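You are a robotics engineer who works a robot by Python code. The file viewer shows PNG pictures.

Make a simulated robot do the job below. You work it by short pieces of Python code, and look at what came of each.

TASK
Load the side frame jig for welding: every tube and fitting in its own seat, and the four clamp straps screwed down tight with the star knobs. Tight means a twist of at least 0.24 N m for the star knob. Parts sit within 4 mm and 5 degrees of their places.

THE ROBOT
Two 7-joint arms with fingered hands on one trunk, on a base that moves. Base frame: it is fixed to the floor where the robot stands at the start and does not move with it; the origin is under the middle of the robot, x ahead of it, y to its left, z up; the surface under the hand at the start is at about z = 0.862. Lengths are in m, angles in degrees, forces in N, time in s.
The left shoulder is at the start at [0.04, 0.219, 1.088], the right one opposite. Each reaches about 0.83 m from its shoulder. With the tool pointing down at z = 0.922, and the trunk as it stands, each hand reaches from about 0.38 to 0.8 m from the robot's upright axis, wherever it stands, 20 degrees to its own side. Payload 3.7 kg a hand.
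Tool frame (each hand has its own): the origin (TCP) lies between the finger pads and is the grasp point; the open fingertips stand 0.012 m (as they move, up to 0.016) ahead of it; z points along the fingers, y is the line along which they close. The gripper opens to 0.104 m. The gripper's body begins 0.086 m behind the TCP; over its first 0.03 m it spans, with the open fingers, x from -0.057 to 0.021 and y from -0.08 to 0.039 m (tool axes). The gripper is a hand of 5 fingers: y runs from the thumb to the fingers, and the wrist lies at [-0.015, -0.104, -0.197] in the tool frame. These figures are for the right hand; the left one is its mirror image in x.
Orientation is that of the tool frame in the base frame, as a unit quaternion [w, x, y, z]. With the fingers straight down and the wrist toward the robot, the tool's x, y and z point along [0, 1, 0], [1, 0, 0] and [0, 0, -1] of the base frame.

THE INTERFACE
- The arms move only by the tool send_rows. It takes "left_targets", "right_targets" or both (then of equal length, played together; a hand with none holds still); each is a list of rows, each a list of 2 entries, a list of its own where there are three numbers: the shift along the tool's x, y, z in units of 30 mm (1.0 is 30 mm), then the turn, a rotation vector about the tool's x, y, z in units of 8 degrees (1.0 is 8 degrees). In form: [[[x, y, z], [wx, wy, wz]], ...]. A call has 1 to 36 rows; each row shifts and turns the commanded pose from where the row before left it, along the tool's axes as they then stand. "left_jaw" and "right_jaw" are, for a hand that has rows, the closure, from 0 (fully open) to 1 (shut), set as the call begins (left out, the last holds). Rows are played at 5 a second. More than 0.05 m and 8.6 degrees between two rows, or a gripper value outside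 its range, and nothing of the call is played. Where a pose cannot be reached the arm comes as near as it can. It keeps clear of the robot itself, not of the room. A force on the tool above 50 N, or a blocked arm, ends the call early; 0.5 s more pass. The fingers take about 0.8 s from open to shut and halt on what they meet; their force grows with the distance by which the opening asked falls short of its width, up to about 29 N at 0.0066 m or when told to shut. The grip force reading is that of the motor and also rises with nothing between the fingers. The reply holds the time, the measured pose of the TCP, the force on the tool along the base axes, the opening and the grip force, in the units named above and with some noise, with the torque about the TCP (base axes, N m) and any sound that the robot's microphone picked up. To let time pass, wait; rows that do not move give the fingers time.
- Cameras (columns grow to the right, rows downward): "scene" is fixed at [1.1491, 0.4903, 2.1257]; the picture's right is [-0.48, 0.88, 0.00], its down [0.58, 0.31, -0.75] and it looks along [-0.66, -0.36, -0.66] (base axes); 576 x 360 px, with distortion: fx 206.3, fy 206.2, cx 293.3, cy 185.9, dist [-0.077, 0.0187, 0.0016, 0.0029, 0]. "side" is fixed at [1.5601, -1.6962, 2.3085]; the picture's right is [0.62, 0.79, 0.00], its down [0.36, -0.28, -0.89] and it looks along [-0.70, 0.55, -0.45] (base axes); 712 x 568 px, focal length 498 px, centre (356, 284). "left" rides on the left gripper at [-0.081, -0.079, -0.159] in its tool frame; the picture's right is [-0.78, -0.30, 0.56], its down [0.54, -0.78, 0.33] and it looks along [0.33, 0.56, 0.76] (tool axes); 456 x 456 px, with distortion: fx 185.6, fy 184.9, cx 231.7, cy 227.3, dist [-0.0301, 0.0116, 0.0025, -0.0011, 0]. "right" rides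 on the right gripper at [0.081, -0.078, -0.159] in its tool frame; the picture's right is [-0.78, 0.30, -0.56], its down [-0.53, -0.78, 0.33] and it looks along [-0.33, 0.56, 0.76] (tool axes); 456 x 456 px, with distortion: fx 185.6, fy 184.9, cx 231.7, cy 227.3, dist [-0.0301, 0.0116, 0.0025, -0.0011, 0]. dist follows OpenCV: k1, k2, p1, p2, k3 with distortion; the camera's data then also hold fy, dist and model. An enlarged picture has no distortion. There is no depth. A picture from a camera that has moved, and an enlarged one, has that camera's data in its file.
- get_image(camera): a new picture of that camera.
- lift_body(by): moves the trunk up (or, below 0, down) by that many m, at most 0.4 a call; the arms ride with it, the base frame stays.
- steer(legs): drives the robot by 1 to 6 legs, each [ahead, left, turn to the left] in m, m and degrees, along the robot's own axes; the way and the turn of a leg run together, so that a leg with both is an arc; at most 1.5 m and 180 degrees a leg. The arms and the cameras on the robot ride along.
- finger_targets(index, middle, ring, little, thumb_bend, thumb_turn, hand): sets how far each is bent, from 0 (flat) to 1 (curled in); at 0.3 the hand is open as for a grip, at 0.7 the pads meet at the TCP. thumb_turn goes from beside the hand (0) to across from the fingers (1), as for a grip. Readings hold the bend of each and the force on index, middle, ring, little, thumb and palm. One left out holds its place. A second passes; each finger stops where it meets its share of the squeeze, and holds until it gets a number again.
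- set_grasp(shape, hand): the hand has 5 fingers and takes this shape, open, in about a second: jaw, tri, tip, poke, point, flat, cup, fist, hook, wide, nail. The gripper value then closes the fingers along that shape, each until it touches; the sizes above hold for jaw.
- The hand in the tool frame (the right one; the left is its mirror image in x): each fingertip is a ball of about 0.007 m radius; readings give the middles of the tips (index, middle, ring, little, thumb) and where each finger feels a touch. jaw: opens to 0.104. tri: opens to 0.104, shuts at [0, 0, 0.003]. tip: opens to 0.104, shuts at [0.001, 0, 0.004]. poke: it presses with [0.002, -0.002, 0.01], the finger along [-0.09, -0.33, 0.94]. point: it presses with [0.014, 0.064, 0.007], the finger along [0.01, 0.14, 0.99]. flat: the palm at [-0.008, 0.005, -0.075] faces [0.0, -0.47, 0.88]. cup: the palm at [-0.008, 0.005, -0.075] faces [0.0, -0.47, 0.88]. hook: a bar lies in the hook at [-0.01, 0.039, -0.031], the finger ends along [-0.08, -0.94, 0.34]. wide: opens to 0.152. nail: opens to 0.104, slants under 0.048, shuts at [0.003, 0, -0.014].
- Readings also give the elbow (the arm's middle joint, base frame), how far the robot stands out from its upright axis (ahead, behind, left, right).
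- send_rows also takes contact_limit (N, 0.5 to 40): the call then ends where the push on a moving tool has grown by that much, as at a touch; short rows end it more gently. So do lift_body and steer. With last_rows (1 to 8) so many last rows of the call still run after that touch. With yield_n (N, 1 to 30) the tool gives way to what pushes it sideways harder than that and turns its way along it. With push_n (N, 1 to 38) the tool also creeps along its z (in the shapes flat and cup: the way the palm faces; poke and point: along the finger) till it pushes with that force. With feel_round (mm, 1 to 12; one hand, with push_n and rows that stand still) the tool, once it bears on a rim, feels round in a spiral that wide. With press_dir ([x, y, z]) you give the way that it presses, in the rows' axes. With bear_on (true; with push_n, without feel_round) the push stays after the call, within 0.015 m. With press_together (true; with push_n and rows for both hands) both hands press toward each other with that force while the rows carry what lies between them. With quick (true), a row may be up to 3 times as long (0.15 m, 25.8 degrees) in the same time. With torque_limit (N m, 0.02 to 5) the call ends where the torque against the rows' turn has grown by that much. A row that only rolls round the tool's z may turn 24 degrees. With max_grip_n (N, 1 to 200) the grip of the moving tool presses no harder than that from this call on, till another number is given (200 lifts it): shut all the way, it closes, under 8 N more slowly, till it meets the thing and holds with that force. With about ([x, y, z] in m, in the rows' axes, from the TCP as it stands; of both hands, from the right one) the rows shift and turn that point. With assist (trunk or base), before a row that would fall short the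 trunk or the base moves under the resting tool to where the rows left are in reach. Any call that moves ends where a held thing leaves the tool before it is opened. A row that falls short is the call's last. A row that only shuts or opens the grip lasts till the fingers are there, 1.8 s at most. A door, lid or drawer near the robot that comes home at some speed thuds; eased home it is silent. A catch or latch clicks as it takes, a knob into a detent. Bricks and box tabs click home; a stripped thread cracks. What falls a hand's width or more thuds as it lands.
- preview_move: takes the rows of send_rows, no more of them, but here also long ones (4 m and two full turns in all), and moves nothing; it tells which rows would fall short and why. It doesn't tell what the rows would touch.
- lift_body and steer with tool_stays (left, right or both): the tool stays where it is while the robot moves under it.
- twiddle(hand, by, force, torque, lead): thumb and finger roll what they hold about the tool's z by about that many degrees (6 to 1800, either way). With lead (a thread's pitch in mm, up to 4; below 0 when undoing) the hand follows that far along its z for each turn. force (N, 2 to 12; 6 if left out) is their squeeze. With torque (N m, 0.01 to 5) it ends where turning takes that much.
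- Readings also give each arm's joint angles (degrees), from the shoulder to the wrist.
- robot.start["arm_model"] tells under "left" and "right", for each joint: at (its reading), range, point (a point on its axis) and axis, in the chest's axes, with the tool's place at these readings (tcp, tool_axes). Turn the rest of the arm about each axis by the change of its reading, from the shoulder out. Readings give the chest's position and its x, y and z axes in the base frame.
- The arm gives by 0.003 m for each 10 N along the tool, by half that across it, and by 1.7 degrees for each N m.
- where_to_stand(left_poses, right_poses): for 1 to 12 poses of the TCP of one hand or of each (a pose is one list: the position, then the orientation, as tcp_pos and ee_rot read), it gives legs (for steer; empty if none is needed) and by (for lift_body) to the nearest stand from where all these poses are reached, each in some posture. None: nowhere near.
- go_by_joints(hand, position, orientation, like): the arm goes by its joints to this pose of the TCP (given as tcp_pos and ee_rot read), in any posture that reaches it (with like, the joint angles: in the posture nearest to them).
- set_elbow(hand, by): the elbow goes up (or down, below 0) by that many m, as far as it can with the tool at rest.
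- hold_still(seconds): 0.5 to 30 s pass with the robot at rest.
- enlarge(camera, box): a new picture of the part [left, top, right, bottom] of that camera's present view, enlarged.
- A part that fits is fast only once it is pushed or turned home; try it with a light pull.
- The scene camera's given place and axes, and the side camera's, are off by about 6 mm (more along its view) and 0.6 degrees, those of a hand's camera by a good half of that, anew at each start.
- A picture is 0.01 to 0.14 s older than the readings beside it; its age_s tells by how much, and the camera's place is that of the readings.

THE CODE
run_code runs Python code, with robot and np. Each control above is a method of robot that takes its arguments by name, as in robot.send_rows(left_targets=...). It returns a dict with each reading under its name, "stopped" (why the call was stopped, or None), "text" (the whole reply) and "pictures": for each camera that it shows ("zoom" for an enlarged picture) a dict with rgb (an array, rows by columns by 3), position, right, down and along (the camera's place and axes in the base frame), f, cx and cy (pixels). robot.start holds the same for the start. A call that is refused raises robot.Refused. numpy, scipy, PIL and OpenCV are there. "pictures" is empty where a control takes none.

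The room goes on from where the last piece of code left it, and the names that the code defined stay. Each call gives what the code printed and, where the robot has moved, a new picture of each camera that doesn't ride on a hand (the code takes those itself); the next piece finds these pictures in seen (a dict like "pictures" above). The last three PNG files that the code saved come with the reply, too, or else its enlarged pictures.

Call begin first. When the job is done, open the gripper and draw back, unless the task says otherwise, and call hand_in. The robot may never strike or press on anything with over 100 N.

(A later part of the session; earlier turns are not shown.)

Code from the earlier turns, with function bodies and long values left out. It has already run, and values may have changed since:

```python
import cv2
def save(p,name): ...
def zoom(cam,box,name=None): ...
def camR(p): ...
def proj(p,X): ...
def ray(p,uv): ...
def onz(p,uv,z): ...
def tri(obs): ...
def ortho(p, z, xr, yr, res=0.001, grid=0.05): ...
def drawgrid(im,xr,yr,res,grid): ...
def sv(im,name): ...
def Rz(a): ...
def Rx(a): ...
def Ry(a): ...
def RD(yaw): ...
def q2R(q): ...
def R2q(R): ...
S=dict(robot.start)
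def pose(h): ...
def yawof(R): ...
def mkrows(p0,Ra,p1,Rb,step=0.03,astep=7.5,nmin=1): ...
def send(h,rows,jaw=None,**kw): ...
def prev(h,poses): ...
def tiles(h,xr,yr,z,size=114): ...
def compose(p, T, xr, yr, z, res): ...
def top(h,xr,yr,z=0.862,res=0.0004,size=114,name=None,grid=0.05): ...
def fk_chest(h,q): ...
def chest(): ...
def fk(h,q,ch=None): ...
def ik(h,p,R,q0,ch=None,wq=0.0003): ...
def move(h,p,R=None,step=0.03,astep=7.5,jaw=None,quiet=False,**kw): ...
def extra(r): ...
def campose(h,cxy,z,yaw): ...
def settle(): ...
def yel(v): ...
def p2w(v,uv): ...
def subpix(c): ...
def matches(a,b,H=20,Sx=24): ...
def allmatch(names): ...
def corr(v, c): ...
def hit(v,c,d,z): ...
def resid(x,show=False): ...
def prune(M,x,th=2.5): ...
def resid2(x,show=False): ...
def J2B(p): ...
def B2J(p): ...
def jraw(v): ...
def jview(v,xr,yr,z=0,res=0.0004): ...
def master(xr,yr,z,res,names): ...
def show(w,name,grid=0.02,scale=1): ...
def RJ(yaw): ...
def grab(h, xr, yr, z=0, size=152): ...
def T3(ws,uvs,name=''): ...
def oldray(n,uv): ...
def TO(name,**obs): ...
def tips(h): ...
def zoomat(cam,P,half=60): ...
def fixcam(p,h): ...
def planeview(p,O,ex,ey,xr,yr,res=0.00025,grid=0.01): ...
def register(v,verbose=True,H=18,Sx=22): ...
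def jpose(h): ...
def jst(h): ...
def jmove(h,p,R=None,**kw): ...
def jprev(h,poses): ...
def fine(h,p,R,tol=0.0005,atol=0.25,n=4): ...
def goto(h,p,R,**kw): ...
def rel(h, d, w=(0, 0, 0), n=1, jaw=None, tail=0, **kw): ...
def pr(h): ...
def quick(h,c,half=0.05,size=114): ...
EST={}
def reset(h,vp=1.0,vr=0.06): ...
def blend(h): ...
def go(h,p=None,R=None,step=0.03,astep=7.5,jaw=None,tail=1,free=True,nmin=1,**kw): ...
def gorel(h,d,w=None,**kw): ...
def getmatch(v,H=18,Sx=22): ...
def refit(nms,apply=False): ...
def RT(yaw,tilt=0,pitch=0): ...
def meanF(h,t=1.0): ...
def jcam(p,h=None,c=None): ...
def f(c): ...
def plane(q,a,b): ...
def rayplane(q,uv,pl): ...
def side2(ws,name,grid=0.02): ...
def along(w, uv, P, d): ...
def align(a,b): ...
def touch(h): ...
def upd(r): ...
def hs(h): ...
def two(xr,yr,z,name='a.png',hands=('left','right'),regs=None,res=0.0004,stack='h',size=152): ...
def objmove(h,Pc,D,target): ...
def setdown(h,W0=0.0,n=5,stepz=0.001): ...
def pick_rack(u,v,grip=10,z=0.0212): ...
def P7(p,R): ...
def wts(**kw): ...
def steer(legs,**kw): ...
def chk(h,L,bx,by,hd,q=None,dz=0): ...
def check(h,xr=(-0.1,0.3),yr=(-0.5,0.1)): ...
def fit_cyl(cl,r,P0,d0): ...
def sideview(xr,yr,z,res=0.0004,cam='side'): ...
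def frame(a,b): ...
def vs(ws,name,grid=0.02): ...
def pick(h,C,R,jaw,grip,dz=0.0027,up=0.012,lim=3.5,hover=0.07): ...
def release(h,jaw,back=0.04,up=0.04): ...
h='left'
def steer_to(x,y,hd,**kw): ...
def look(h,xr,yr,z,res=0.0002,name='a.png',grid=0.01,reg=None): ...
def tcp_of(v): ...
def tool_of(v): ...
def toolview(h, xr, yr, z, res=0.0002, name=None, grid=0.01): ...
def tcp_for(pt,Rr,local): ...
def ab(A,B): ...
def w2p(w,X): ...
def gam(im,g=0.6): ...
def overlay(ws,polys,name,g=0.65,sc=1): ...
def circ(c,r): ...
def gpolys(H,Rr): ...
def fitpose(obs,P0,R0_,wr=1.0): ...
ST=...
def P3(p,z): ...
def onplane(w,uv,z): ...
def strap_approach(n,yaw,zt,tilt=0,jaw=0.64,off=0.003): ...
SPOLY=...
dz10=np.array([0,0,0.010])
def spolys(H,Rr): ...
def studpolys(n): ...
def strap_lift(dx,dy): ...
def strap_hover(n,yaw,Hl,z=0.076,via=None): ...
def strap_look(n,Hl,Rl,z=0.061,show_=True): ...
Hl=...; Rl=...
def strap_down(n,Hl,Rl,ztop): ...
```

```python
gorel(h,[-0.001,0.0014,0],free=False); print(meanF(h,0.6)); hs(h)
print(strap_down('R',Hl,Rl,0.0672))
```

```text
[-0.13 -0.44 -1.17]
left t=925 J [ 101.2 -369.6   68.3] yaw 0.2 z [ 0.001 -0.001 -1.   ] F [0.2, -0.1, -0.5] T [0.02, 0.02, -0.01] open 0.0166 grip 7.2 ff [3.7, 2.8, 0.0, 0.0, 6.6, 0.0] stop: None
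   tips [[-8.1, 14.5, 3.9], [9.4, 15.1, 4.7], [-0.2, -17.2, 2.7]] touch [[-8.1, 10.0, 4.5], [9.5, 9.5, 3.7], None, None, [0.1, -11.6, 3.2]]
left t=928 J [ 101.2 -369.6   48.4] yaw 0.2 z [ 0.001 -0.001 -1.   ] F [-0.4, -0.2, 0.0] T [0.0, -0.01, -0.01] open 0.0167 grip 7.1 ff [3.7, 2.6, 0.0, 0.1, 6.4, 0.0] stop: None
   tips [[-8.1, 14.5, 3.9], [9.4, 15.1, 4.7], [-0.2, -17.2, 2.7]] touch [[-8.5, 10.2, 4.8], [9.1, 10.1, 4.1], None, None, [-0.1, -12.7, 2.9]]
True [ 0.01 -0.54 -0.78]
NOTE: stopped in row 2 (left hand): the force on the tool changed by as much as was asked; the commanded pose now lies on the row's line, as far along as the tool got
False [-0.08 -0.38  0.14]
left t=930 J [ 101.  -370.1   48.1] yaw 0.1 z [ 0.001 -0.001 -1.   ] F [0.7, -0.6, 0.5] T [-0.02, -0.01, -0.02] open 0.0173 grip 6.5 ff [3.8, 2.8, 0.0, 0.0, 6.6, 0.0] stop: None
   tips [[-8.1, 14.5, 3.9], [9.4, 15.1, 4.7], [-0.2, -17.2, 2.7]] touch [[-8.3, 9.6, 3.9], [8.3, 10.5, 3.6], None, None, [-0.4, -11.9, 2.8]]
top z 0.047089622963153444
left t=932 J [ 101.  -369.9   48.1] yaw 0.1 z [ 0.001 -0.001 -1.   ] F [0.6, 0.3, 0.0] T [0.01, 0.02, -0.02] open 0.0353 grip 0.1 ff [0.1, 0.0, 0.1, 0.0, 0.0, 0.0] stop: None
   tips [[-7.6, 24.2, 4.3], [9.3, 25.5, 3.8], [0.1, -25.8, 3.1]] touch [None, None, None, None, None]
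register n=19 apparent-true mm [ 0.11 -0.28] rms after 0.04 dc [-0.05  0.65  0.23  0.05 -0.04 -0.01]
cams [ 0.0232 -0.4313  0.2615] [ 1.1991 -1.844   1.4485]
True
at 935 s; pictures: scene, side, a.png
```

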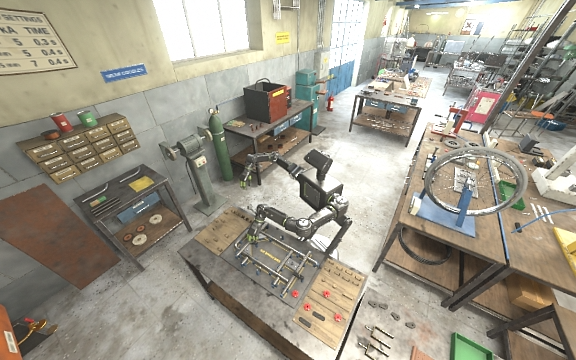

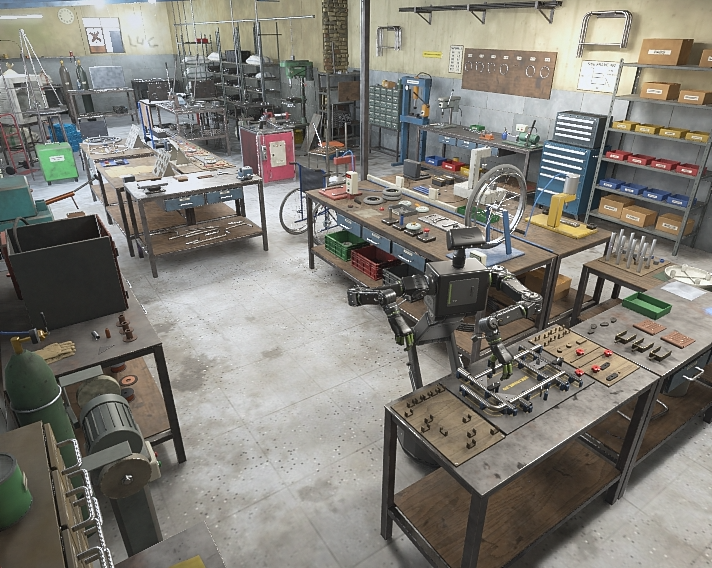

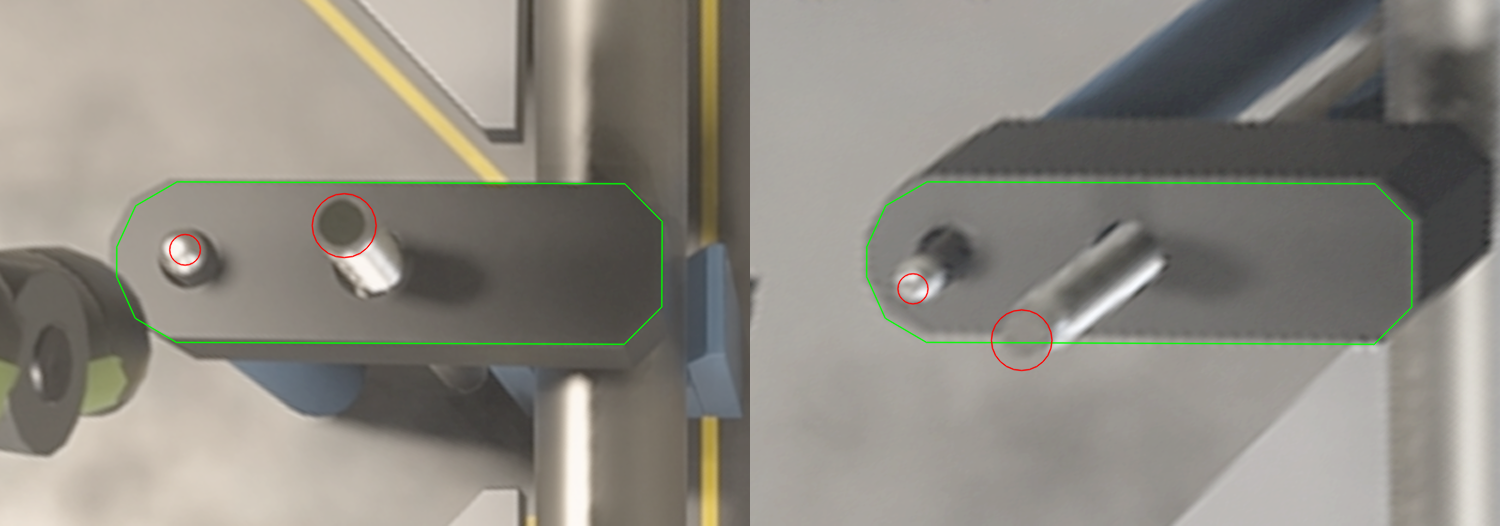

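```python
go(h,[0.2,0.0,0.12],RD(0),tail=0)
strap_approach('B',0,0.0125)
ok=gorel(h,[0,0,-0.005],step=0.0007,free=False,contact_limit=1.5); hs(h); print(ok,meanF(h,0.6))
wt=toolview(h,(-0.05,0.05),(-0.035,0.035),0.002,0.000125,'b.png')
```

```text
yaw 2.533797217803155 [0.2624 0.2281 0.0125]
every row is in reach
left t=945 J [261.7 228.5  12.2] yaw 2.8 z [-0.     0.003 -1.   ] F [-0.2, -0.3, 1.3] T [-0.02, -0.03, 0.02] open 0.0369 grip 0.2 ff [0.0, 0.4, 0.1, 0.0, 0.0, 0.1] stop: None
   tips [[-8.1, 25.9, 4.0], [8.8, 26.1, 4.7], [-0.2, -27.0, 2.8]] touch [None, [13.7, 24.1, 11.7], None, None, None]
True [82.6, 75.8, -96.4, 77.0, 70.7, -43.6, 34.6] [0.3802, 0.5509, 1.1396]
NOTE: stopped in row 3 (left hand): the force on the tool changed by as much as was asked; the commanded pose now lies on the row's line, as far along as the tool got
left t=946 J [261.9 228.8  12.1] yaw 2.8 z [-0.     0.003 -1.   ] F [-0.4, -0.1, 0.3] T [0.0, 0.03, -0.02] open 0.0375 grip 0.1 ff [0.2, 0.1, 0.0, 0.0, 0.3, 0.0] stop: stopped in row 3 (left hand): the force on the tool changed by as much as was asked; the commanded pose now lies on the row's line, as far along as the tool got
   tips [[-8.1, 25.9, 4.0], [8.8, 26.1, 4.7], [-0.2, -27.0, 2.8]] touch [None, None, None, None, [-3.3, -30.9, 12.2]]
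False [-0.39 -0.04  0.79]
at 946 s; pictures: scene, side, b.png
```

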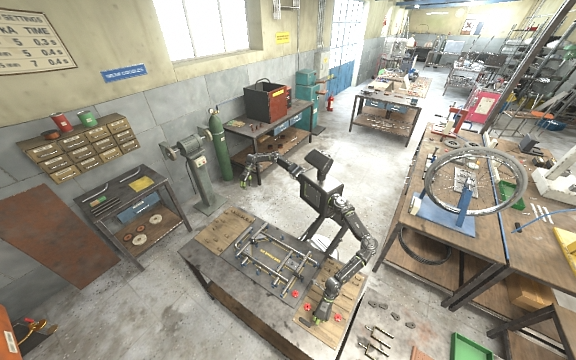

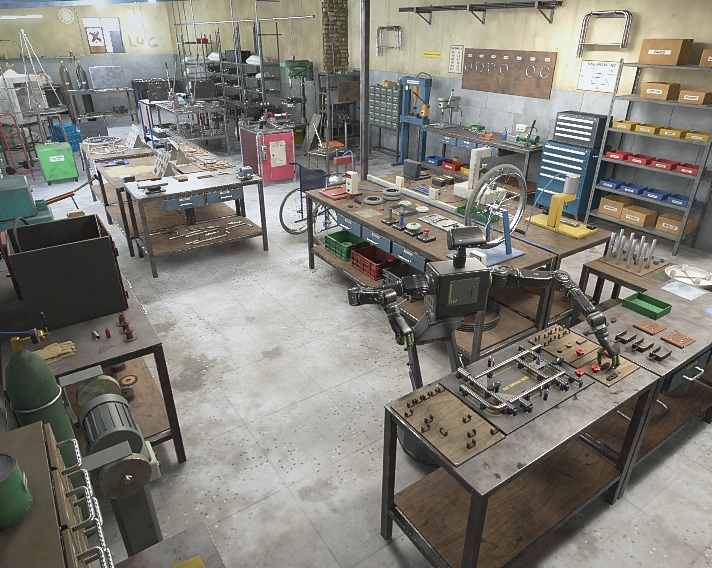

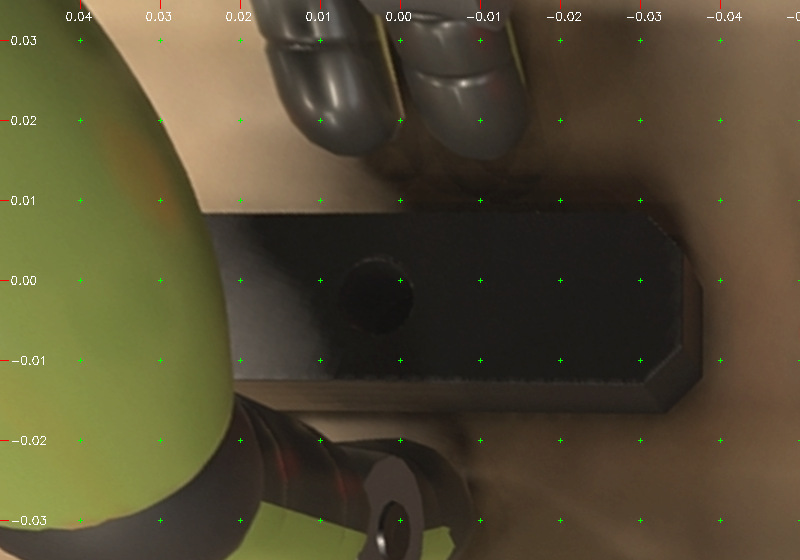

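```python
gorel(h,[0,0,0.0003],free=False,tail=0)
ok=strap_lift(-0.0005,-0.0015)
wt=toolview(h,(-0.05,0.05),(-0.035,0.035),0.002,0.000125,'b.png')
```

```text
NOTE: stopped in row 1 (left hand): the held thing left the tool; the commanded pose is now the measured one
left t=950 J [260.7 227.8  12.3] yaw 2.8 z [-0.     0.003 -1.   ] F [0.7, -0.2, 1.4] T [0.02, -0.01, 0.0] open 0.0203 grip 6.9 ff [3.2, 2.6, 0.1, 0.1, 5.2, 0.0] stop: None
   tips [[-8.8, 18.8, 3.7], [7.7, 17.9, 3.8], [-1.0, -14.2, 2.3]] touch [[-8.8, 12.5, 4.4], [7.6, 12.5, 4.2], None, None, [-1.2, -8.8, 1.8]]
[-0.08 -0.13 -1.27]
left t=952 J [259.4 229.   24.8] yaw 2.8 z [-0.     0.003 -1.   ] F [1.1, 0.1, -1.3] T [0.02, 0.01, 0.0] open 0.0197 grip 6.8 ff [2.7, 2.2, 0.0, 0.0, 5.0, 0.1] stop: None
   tips [[-9.1, 16.7, 4.1], [7.7, 17.9, 3.8], [-1.0, -14.2, 2.3]] touch [[-9.6, 12.2, 4.2], [7.6, 11.9, 4.5], None, None, [-0.6, -9.4, 3.0]]
at 952 s; pictures: scene, side, b.png
```

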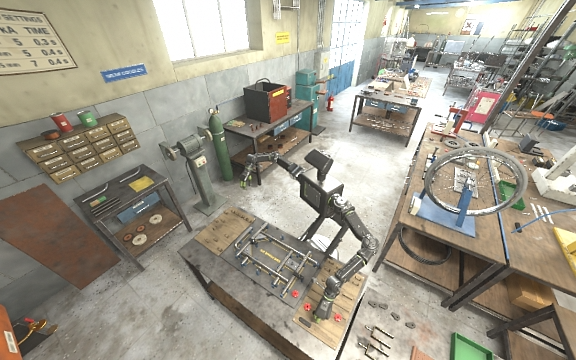

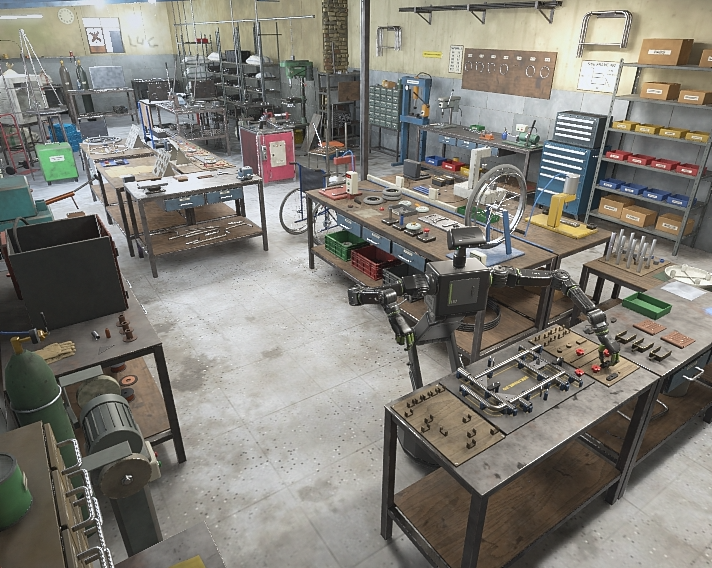

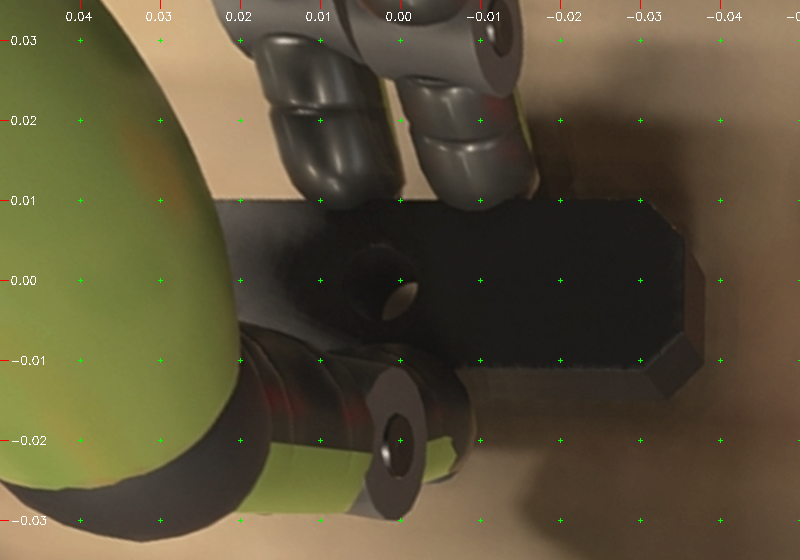

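```python
print(meanF(h,5)); hs(h)
wt2=toolview(h,(-0.05,0.05),(-0.035,0.035),0.002,0.000125)
def edge_prof(w,x,y0,y1):
    g=cv2.GaussianBlur(w['rgb'].astype(np.float32).mean(2),(0,0),1.0)[y0:y1,x-6:x+7].mean(1); d=np.abs(np.gradient(g)); i=d.argmax(); k=slice(max(i-3,0),i+4); return y0+(np.arange(len(d))[k]*d[k]).sum()/d[k].sum()
for w in (wt,wt2): print([round(edge_prof(w,x,185,215),2) for x in (240,600)])
side2([wt,wt2],'b.png',grid=0.01)
```

```text
[-0.15 -0.13 -1.04]
left t=957 J [259.4 229.   24.7] yaw 2.8 z [-0.     0.003 -1.   ] F [0.2, 0.4, -0.9] T [-0.01, 0.01, -0.04] open 0.0193 grip 7.3 ff [3.0, 2.8, 0.1, 0.1, 5.7, 0.0] stop: None
   tips [[-9.1, 17.3, 4.2], [9.2, 17.7, 3.6], [0.4, -15.5, 1.8]] touch [[-10.3, 12.7, 4.3], [8.9, 12.2, 4.6], None, None, [-0.5, -8.5, 2.8]]
[np.float64(198.66), np.float64(198.78)]
[np.float64(196.32), np.float64(197.31)]
at 957 s; pictures: scene, side, b.png
```

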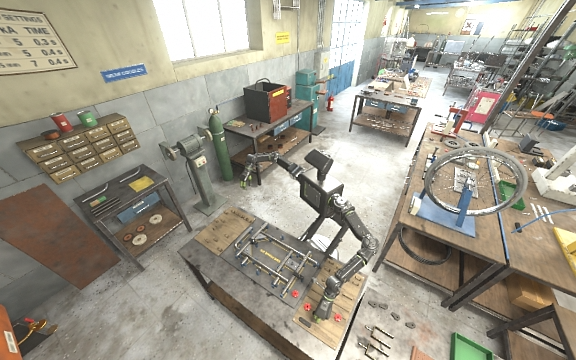

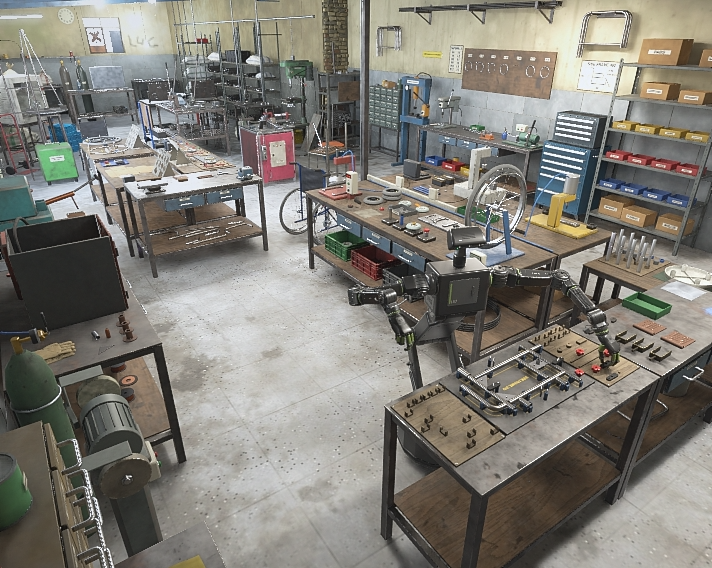

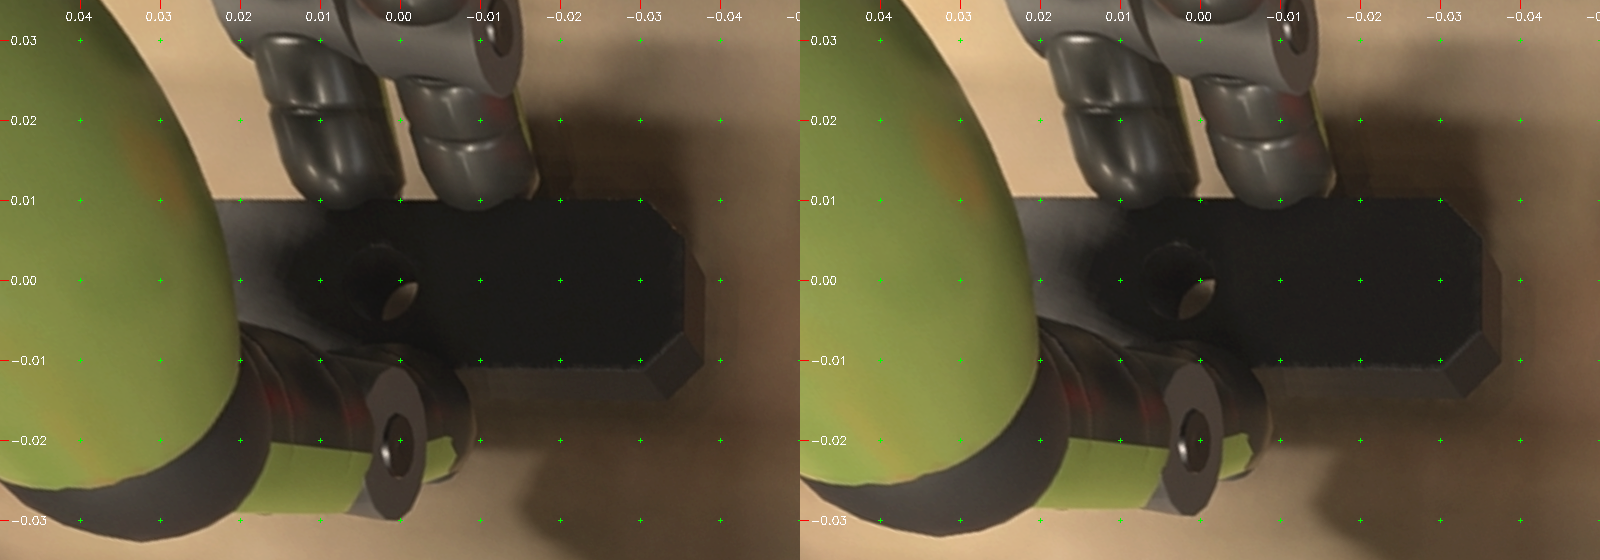

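```python
Hl=np.array([0.0039,0.0007,0.004]); Rl=Rz(0)
Rs=RD(-90); Ts=P3(ST['T'][0],0.0)-Rs@np.array([Hl[0],Hl[1],0])
print(jprev(h,[(Ts+[0,0,0.10],Rs),(Ts+[0,0,0.047],Rs)]))
p=EST[h]['p'].copy(); p[2]=0.095; go(h,p,step=0.008,tail=1)
ok=go(h,Ts+[0,0,0.095],Rs,step=0.013,astep=4) and go(h,Ts+[0,0,0.078],Rs,step=0.006); hs(h); print(S['left_joint angles'])
ws,Pt,Rt=strap_look('T',Hl,Rl)
```

```text
every row is in reach
left t=969 J [ 223.  -201.8   75.6] yaw -89.8 z [-0.004 -0.002 -1.   ] F [0.0, -1.1, -0.4] T [-0.05, 0.01, 0.02] open 0.0195 grip 7.3 ff [3.4, 2.9, 0.0, 0.0, 5.1, 0.1] stop: None
   tips [[-8.4, 18.0, 3.7], [9.2, 17.7, 3.6], [-0.7, -15.1, 2.2]] touch [[-8.6, 13.2, 5.3], [9.4, 13.2, 3.8], None, None, [-1.8, -8.4, 4.0]]
[83.1, 26.0, -78.7, 48.8, 108.9, -68.0, -53.3]
register n=52 apparent-true mm [-0.29 -1.71] rms after 0.03 dc [ 0.88  1.11 -0.46 -0.05 -0.07  0.05]
cams [ 0.1431 -0.1233  0.2356] [ 1.1991 -1.844   1.4485]
tool [ 0.2224 -0.2016  0.0765] -89.88986553132337 hole [ 0.2263 -0.2023  0.0725] -89.88986553132337 stud (0.2284, -0.205)
at 969 s; pictures: scene, side, a.png
```

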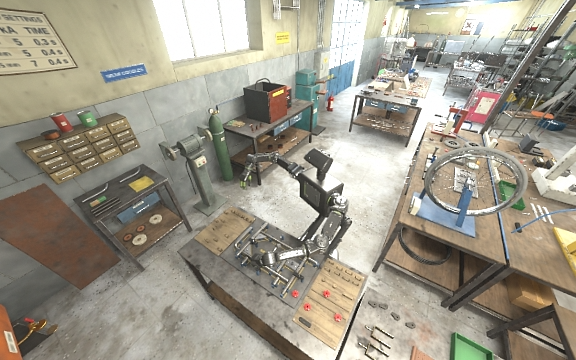

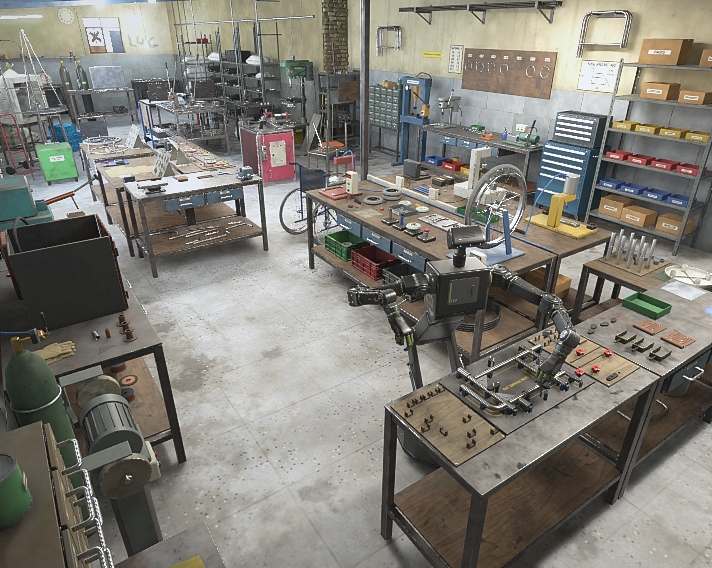

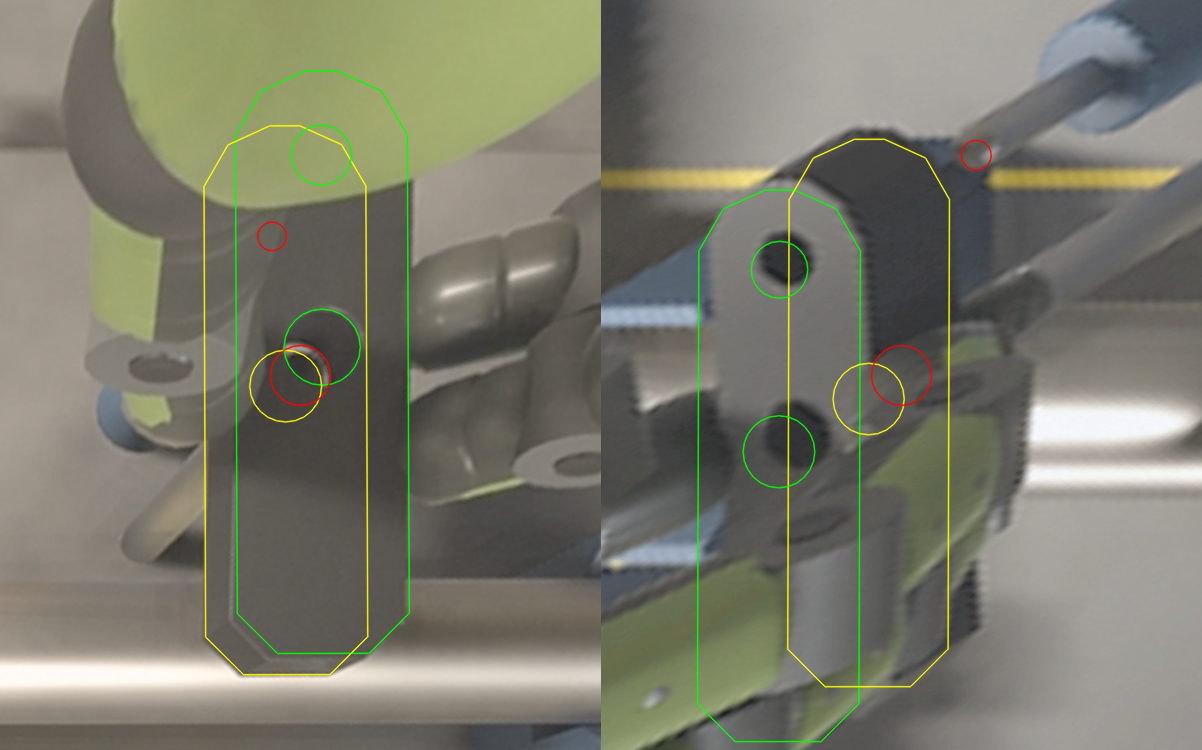

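```python
k=1/1.2
H0=Pt+Rt@Hl
print([ (w2p(ws[0],H0+Rt@g)[0]*1.2).round() for g in SPOLY[[0,1,2,9]]])
obs=[(ws[0],[0,0,0],np.array((323,343))*k),(ws[0],SPOLY[9],np.array((231,620))*k),(ws[0],SPOLY[0],np.array((272,659))*k),(ws[0],SPOLY[0]+dz10,np.array((244,678))*k),(ws[0],SPOLY[1]+dz10,np.array((329,677))*k),
     (ws[1],[0.024,0,0],np.array((186,258))*k),(ws[1],[0,0,0],np.array((196,432))*k)]
Hh,Rr=fitpose(obs,H0,Rt,wr=0.5); print(Hh,Hh+Rr@dz10,yawof(Rr),Rr[:,2],Rr[:,0])
overlay(ws,spolys(Hh,Rr)+studpolys('T'),'a.png',g=0.45,sc=1.2)
```

```text
[array([277., 653.]), array([369., 653.]), array([409., 613.]), array([237., 613.])]
fit [ 0.63 -0.57 -1.86 -3.04  2.63 -0.73] res [-0.5  0.8  0.1 -0.2  0.  -0.3 -0.1 -0.6  0.1 -0.7  0.1  0.4  0.3  0.6]
[ 0.227  -0.2029  0.0706] [ 0.2274 -0.2035  0.0606] -89.1549213625005 [ 0.0421 -0.0545 -0.9976] [0.999  0.0159 0.0413]
at 969 s; pictures: a.png
```

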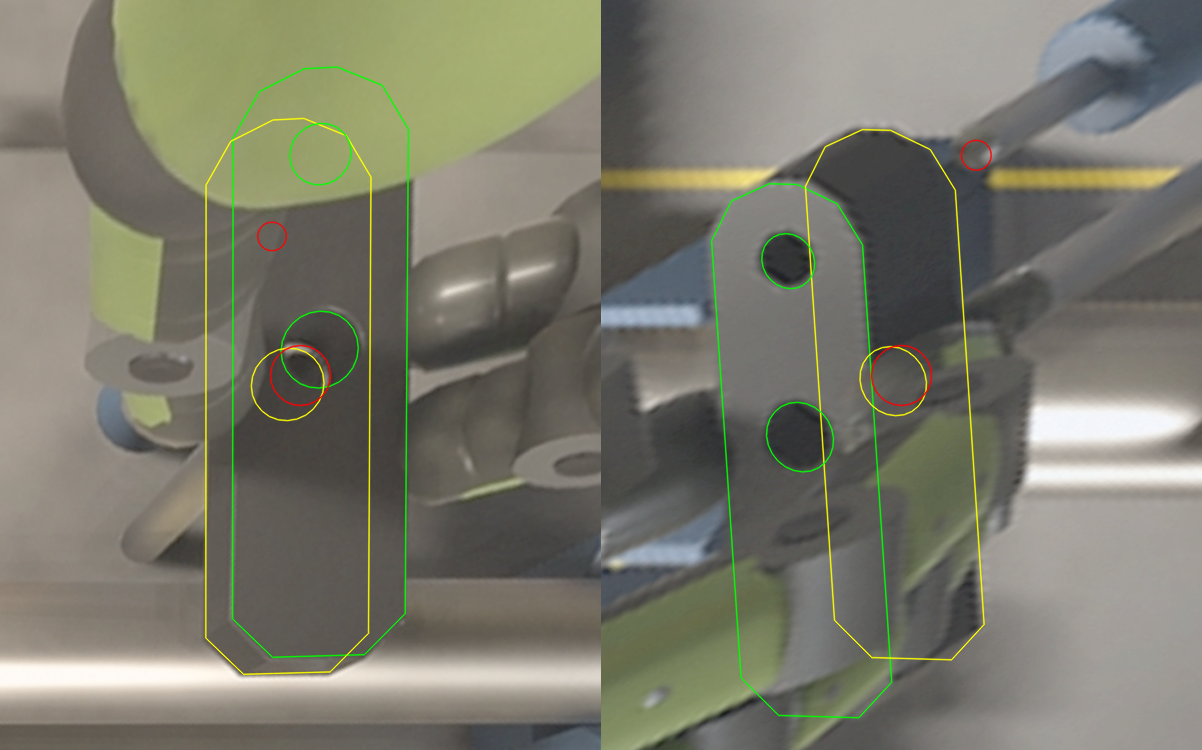

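```python
gorel(h,[0.0009,-0.0015,0],free=False); print(meanF(h,0.5)); hs(h)
Hl=Rt.T@(Hh-Pt); Rl=Rt.T@Rr; print(Hl)
print(strap_down('T',Hl,Rl,0.0706))
```

```text
[-0.27 -0.28 -0.67]
left t=970 J [ 224.5 -204.2   76. ] yaw -89.8 z [-0.004 -0.    -1.   ] F [0.7, -0.4, -1.6] T [-0.04, -0.01, -0.01] open 0.0195 grip 7.1 ff [3.1, 2.5, 0.1, 0.0, 5.5, 0.0] stop: None
   tips [[-8.4, 18.0, 3.7], [9.2, 17.7, 3.6], [-0.7, -15.1, 2.2]] touch [[-8.1, 12.8, 4.1], [8.5, 11.3, 4.5], None, None, [-1.2, -9.4, 3.5]]
[0.0045 0.0013 0.0059]
NOTE: stopped in row 11 (left hand): the force on the tool changed by as much as was asked; the commanded pose now lies on the row's line, as far along as the tool got
left t=973 J [ 224.1 -204.7   64.7] yaw -89.8 z [-0.004 -0.002 -1.   ] F [0.3, -3.1, 0.0] T [0.01, 0.01, -0.02] open 0.017 grip 6.8 ff [2.6, 2.7, 0.0, 0.0, 2.7, 0.1] stop: stopped in row 11 (left hand): the force on the tool changed by as much as was asked; the commanded pose now lies on the row's line, as far along as the tool got
   tips [[-9.2, 16.3, 3.7], [7.7, 16.1, 3.9], [-1.7, -9.8, 1.4]] touch [[-9.3, 11.3, 6.1], [8.4, 11.2, 5.0], None, None, [3.5, -9.1, 8.6]]
False [-0.52 -3.34  0.12]
top z 0.05903277856723848
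register n=53 apparent-true mm [ 0.99 -2.53] rms after 0.03 dc [ 1.96  1.24 -1.    0.   -0.01  0.05]
cams [ 0.1438 -0.1256  0.2242] [ 1.1991 -1.844   1.4485]
tool [ 0.2231 -0.204   0.0651] -89.92794162850264 hole [ 0.2276 -0.2053  0.0592] -89.19188242525846 stud (0.2284, -0.205)
False
at 974 s; pictures: scene, side, a.png
```

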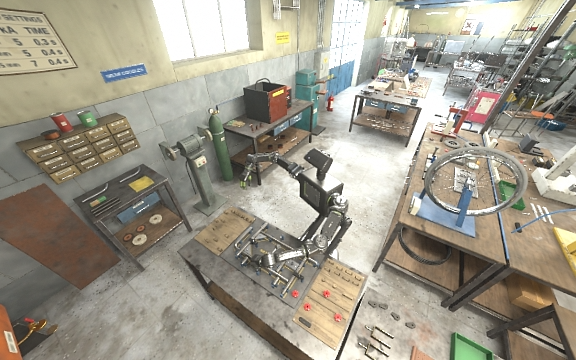

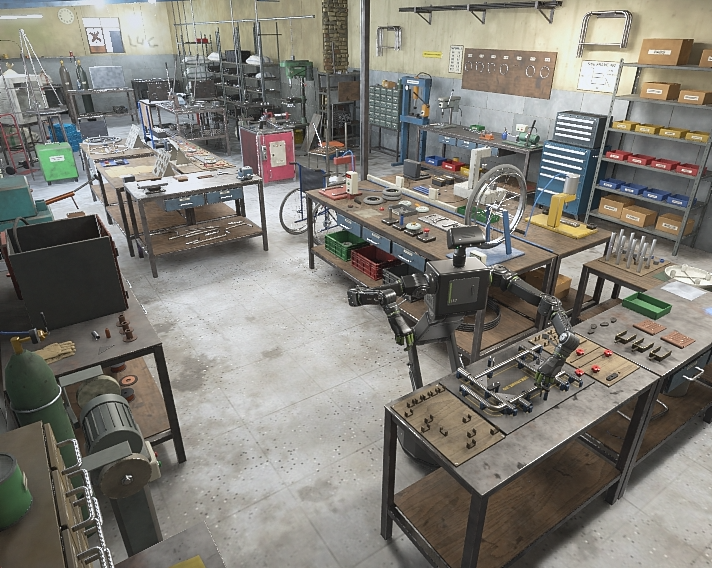

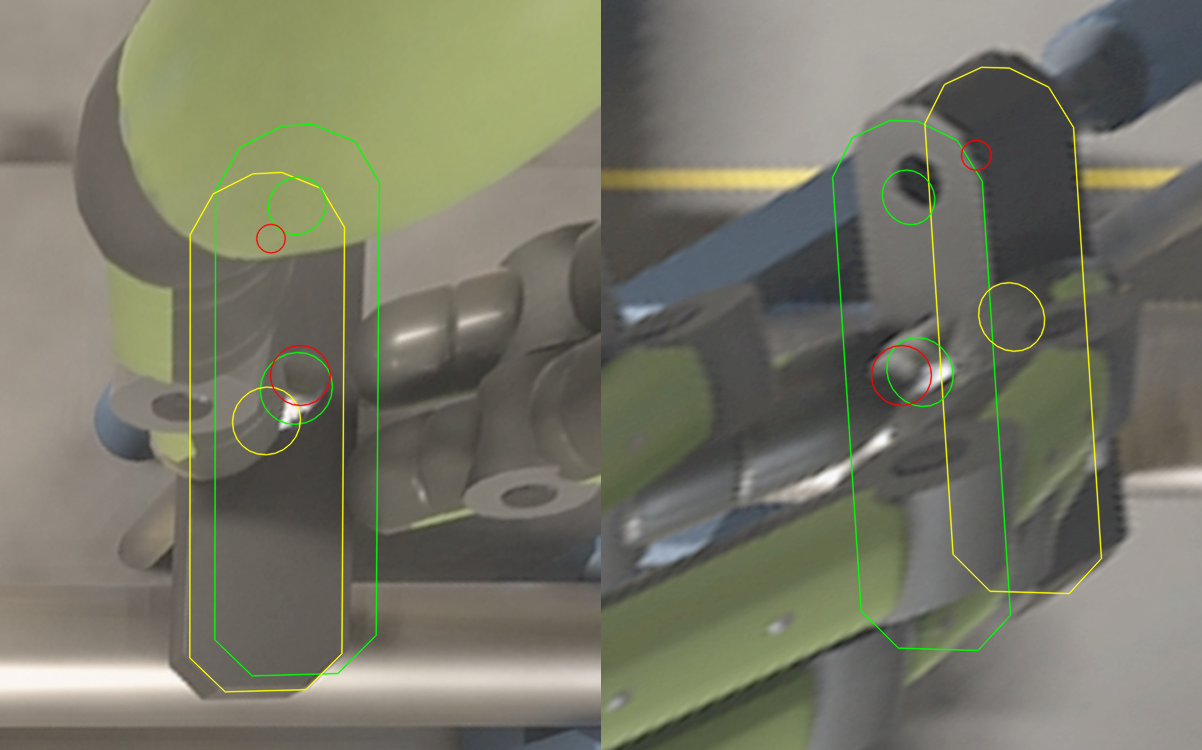

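```python
go(h,jaw=0.66,tail=4); hs(h); gorel(h,[0,0,0.02],step=0.005,contact_limit=2.5,tail=0); gorel(h,[0.02,0,0.02])
def strap_check(n):
    s,e=ST[n]; c=np.array(s); d=np.array(e)-c; along_u=abs(d[0])>0.01
    xr,yr=((c[0]-0.05,c[0]+0.05),(c[1]-0.04,c[1]+0.04)) if along_u else ((c[0]-0.035,c[0]+0.035),(c[1]-0.05,c[1]+0.05))
    ws=look(h,xr,yr,0.048,res=0.00016,reg=((-0.05,0.26),(max(-0.47,c[1]-0.2),min(0.05,c[1]+0.2))))
    overlay(ws,spolys(P3(s,0.048),RD(np.degrees(np.arctan2(d[1],d[0]))-90))[:1]+studpolys(n),'a.png',g=0.45,sc=1.2); return ws
ws=strap_check('T')
```

```text
left t=976 J [ 224.4 -203.6   64.6] yaw -89.8 z [-0.004 -0.    -1.   ] F [-0.1, 0.1, 0.2] T [0.03, -0.01, 0.03] open 0.0348 grip 0.0 ff [0.0, 0.0, 0.0, 0.1, 0.0, 0.1] stop: None
   tips [[-9.6, 25.0, 2.8], [9.0, 24.8, 4.0], [-0.5, -24.1, 2.8]] touch [None, None, None, None, None]
register n=51 apparent-true mm [ 0.62 -2.08] rms after 0.02 dc [ 1.68  1.4  -0.89 -0.01 -0.04 -0.07]
cams [ 0.1648 -0.1241  0.2643] [ 1.1991 -1.844   1.4485]
at 978 s; pictures: scene, side, a.png
```

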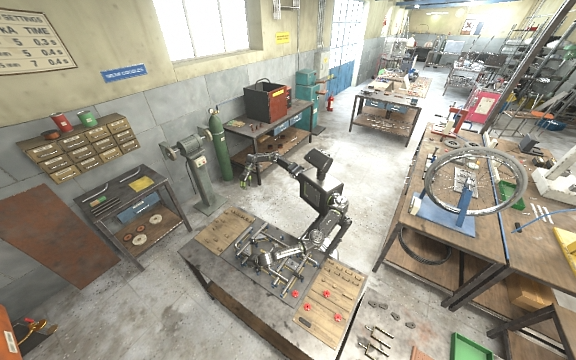

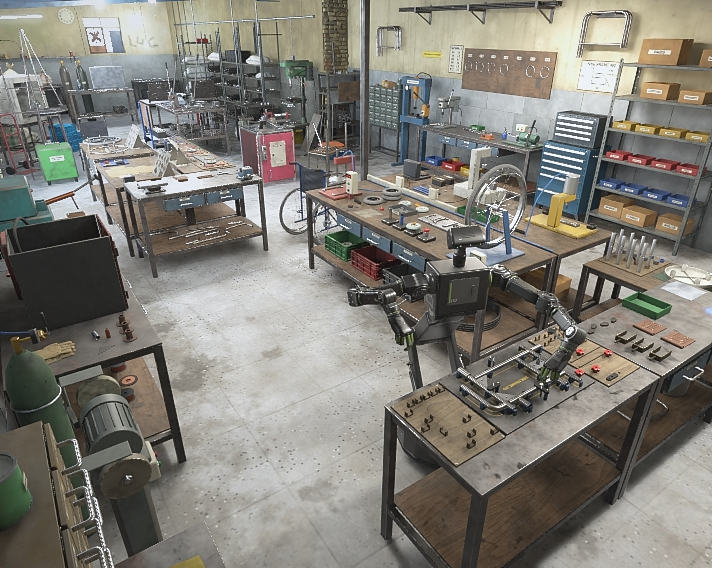

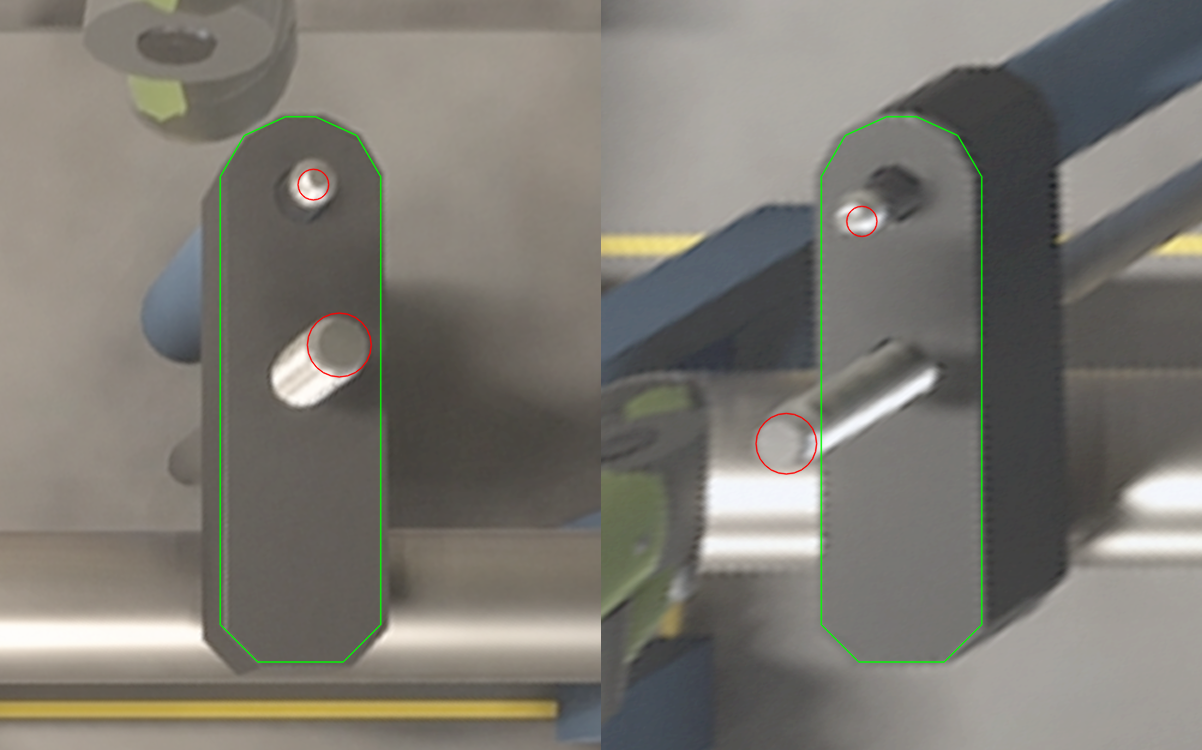

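```python
go(h,[0.27,-0.05,0.12],RD(-45),tail=0)
strap_approach('A',0,0.0135)
ok=gorel(h,[0,0,-0.004],step=0.0007,free=False,contact_limit=1.5); hs(h); print(ok,meanF(h,0.6))
wt=toolview(h,(-0.05,0.05),(-0.035,0.035),0.002,0.000125,'b.png')
```

```text
yaw -0.4684616275866631 [0.3287 0.1807 0.0135]
every row is in reach
left t=986 J [328.3 180.1  14.5] yaw -0.7 z [ 0.001 -0.001 -1.   ] F [0.9, -1.3, -0.2] T [0.01, -0.04, 0.01] open 0.036 grip 0.0 ff [0.0, 0.0, 0.1, 0.0, 0.1, 0.1] stop: None
   tips [[-8.6, 25.8, 4.0], [9.0, 24.8, 4.0], [-0.4, -26.7, 3.4]] touch [None, None, None, None, None]
True [79.5, 60.5, -89.4, 57.7, 76.7, -44.8, 22.9] [0.4382, 0.4867, 1.1245]
NOTE: stopped in row 6 (left hand): the force on the tool changed by as much as was asked; the commanded pose now lies on the row's line, as far along as the tool got
left t=988 J [327.8 179.8  11.4] yaw -0.7 z [-0.001 -0.001 -1.   ] F [-0.4, 0.2, 0.8] T [-0.02, -0.03, -0.02] open 0.0372 grip 0.1 ff [0.1, 0.2, 0.0, 0.0, 0.5, 0.0] stop: stopped in row 6 (left hand): the force on the tool changed by as much as was asked; the commanded pose now lies on the row's line, as far along as the tool got
   tips [[-8.6, 25.8, 4.0], [9.8, 26.1, 4.0], [0.0, -27.3, 2.6]] touch [None, None, None, None, None]
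False [0.39 0.09 0.46]
at 988 s; pictures: scene, side, b.png
```

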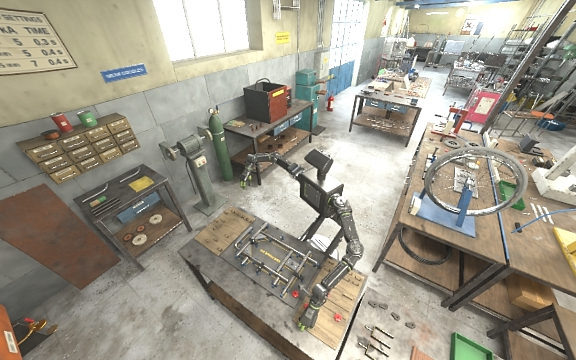

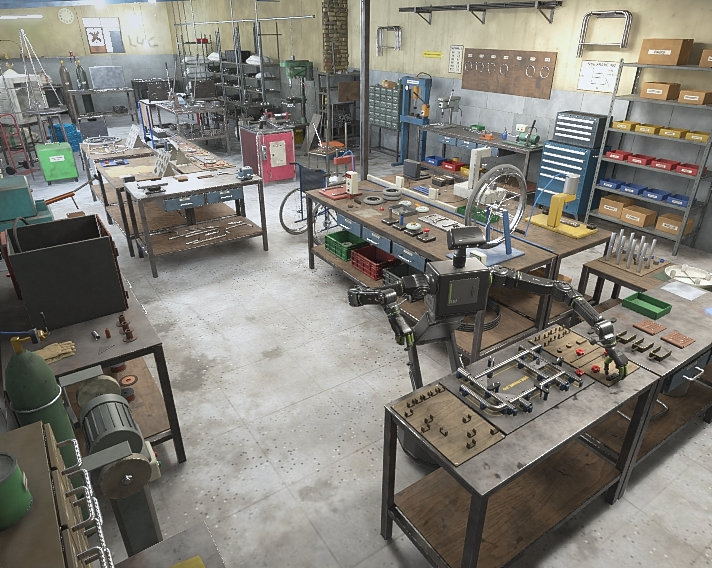

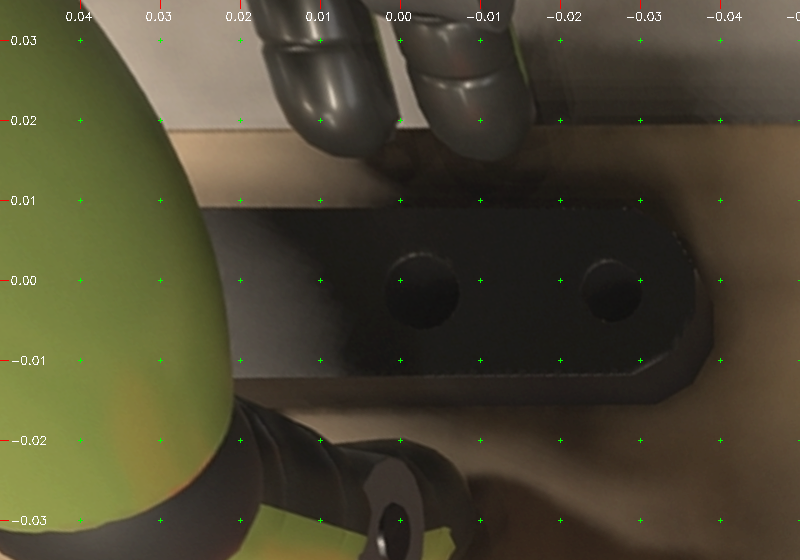

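```python
gorel(h,[0,0,0.0003],free=False,tail=0)
ok=strap_lift(0.0015,-0.0005)
if ok:
    p=EST[h]['p'].copy(); p[2]=0.055; go(h,p,step=0.008)
    Tb=np.array([0.176,0.15,0.0])
    print(jprev(h,[(Tb+[0,0,0.055],RD(-90)),(Tb+[0,0,0.014],RD(-90))]))
    ok=go(h,Tb+[0,0,0.055],RD(-90),step=0.012,astep=5) and go(h,Tb+[0,0,0.028],step=0.006); hs(h)
    ok=gorel(h,[0,0,-0.012],step=0.0015,free=False,contact_limit=2); hs(h); print(ok,meanF(h,0.6))
wt=toolview(h,(-0.05,0.05),(-0.035,0.035),0.002,0.000125,'b.png')
```

```text
left t=993 J [328.3 181.9  11.8] yaw -0.7 z [ 0.001 -0.001 -1.   ] F [0.5, -0.1, -1.0] T [0.03, 0.01, 0.0] open 0.018 grip 7.1 ff [3.5, 3.5, 0.0, 0.1, 6.8, 0.0] stop: None
   tips [[-7.8, 13.7, 3.6], [8.8, 14.9, 4.1], [-0.3, -18.3, 2.7]] touch [[-8.6, 9.0, 3.8], [8.7, 9.6, 4.3], None, None, [-0.1, -11.8, 3.0]]
[ 0.05  0.32 -1.21]
left t=996 J [328.3 182.   24.1] yaw -0.7 z [-0.001 -0.001 -1.   ] F [-0.9, 0.0, -1.2] T [0.03, 0.0, 0.01] open 0.0162 grip 6.9 ff [2.8, 3.6, 0.0, 0.1, 6.5, 0.1] stop: None
   tips [[-9.1, 14.2, 3.2], [9.4, 13.9, 3.3], [-0.3, -18.3, 2.7]] touch [[-9.0, 8.8, 3.5], [9.4, 8.6, 4.1], None, None, [-0.2, -12.8, 3.3]]
every row is in reach
left t=1002 J [176.2 150.3  27.5] yaw -90.2 z [ 0.002  0.    -1.   ] F [-0.1, -0.9, -1.1] T [0.0, 0.0, 0.02] open 0.0163 grip 6.6 ff [2.6, 4.2, 0.0, 0.1, 7.1, 0.0] stop: None
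   tips [[-9.1, 14.2, 3.2], [7.6, 13.2, 3.2], [-0.3, -18.3, 2.7]] touch [[-8.8, 8.9, 4.1], [8.0, 8.5, 3.1], None, None, [-0.6, -12.2, 3.8]]
NOTE: stopped in row 8 (left hand): the force on the tool changed by as much as was asked; the commanded pose now lies on the row's line, as far along as the tool got
left t=1004 J [175.7 149.3  20.6] yaw -90.3 z [ 0.002  0.    -1.   ] F [-1.3, 0.8, -0.4] T [0.01, 0.01, -0.02] open 0.0167 grip 6.9 ff [3.0, 4.2, 0.0, 0.1, 7.2, 0.0] stop: stopped in row 8 (left hand): the force on the tool changed by as much as was asked; the commanded pose now lies on the row's line, as far along as the tool got
   tips [[-9.1, 14.2, 3.2], [7.6, 13.2, 3.2], [-0.3, -18.3, 2.7]] touch [[-8.4, 9.2, 4.6], [8.3, 8.8, 2.6], None, None, [-0.2, -11.6, 2.5]]
False [-0.12 -0.12 -0.66]
at 1005 s; pictures: scene, side, b.png
```

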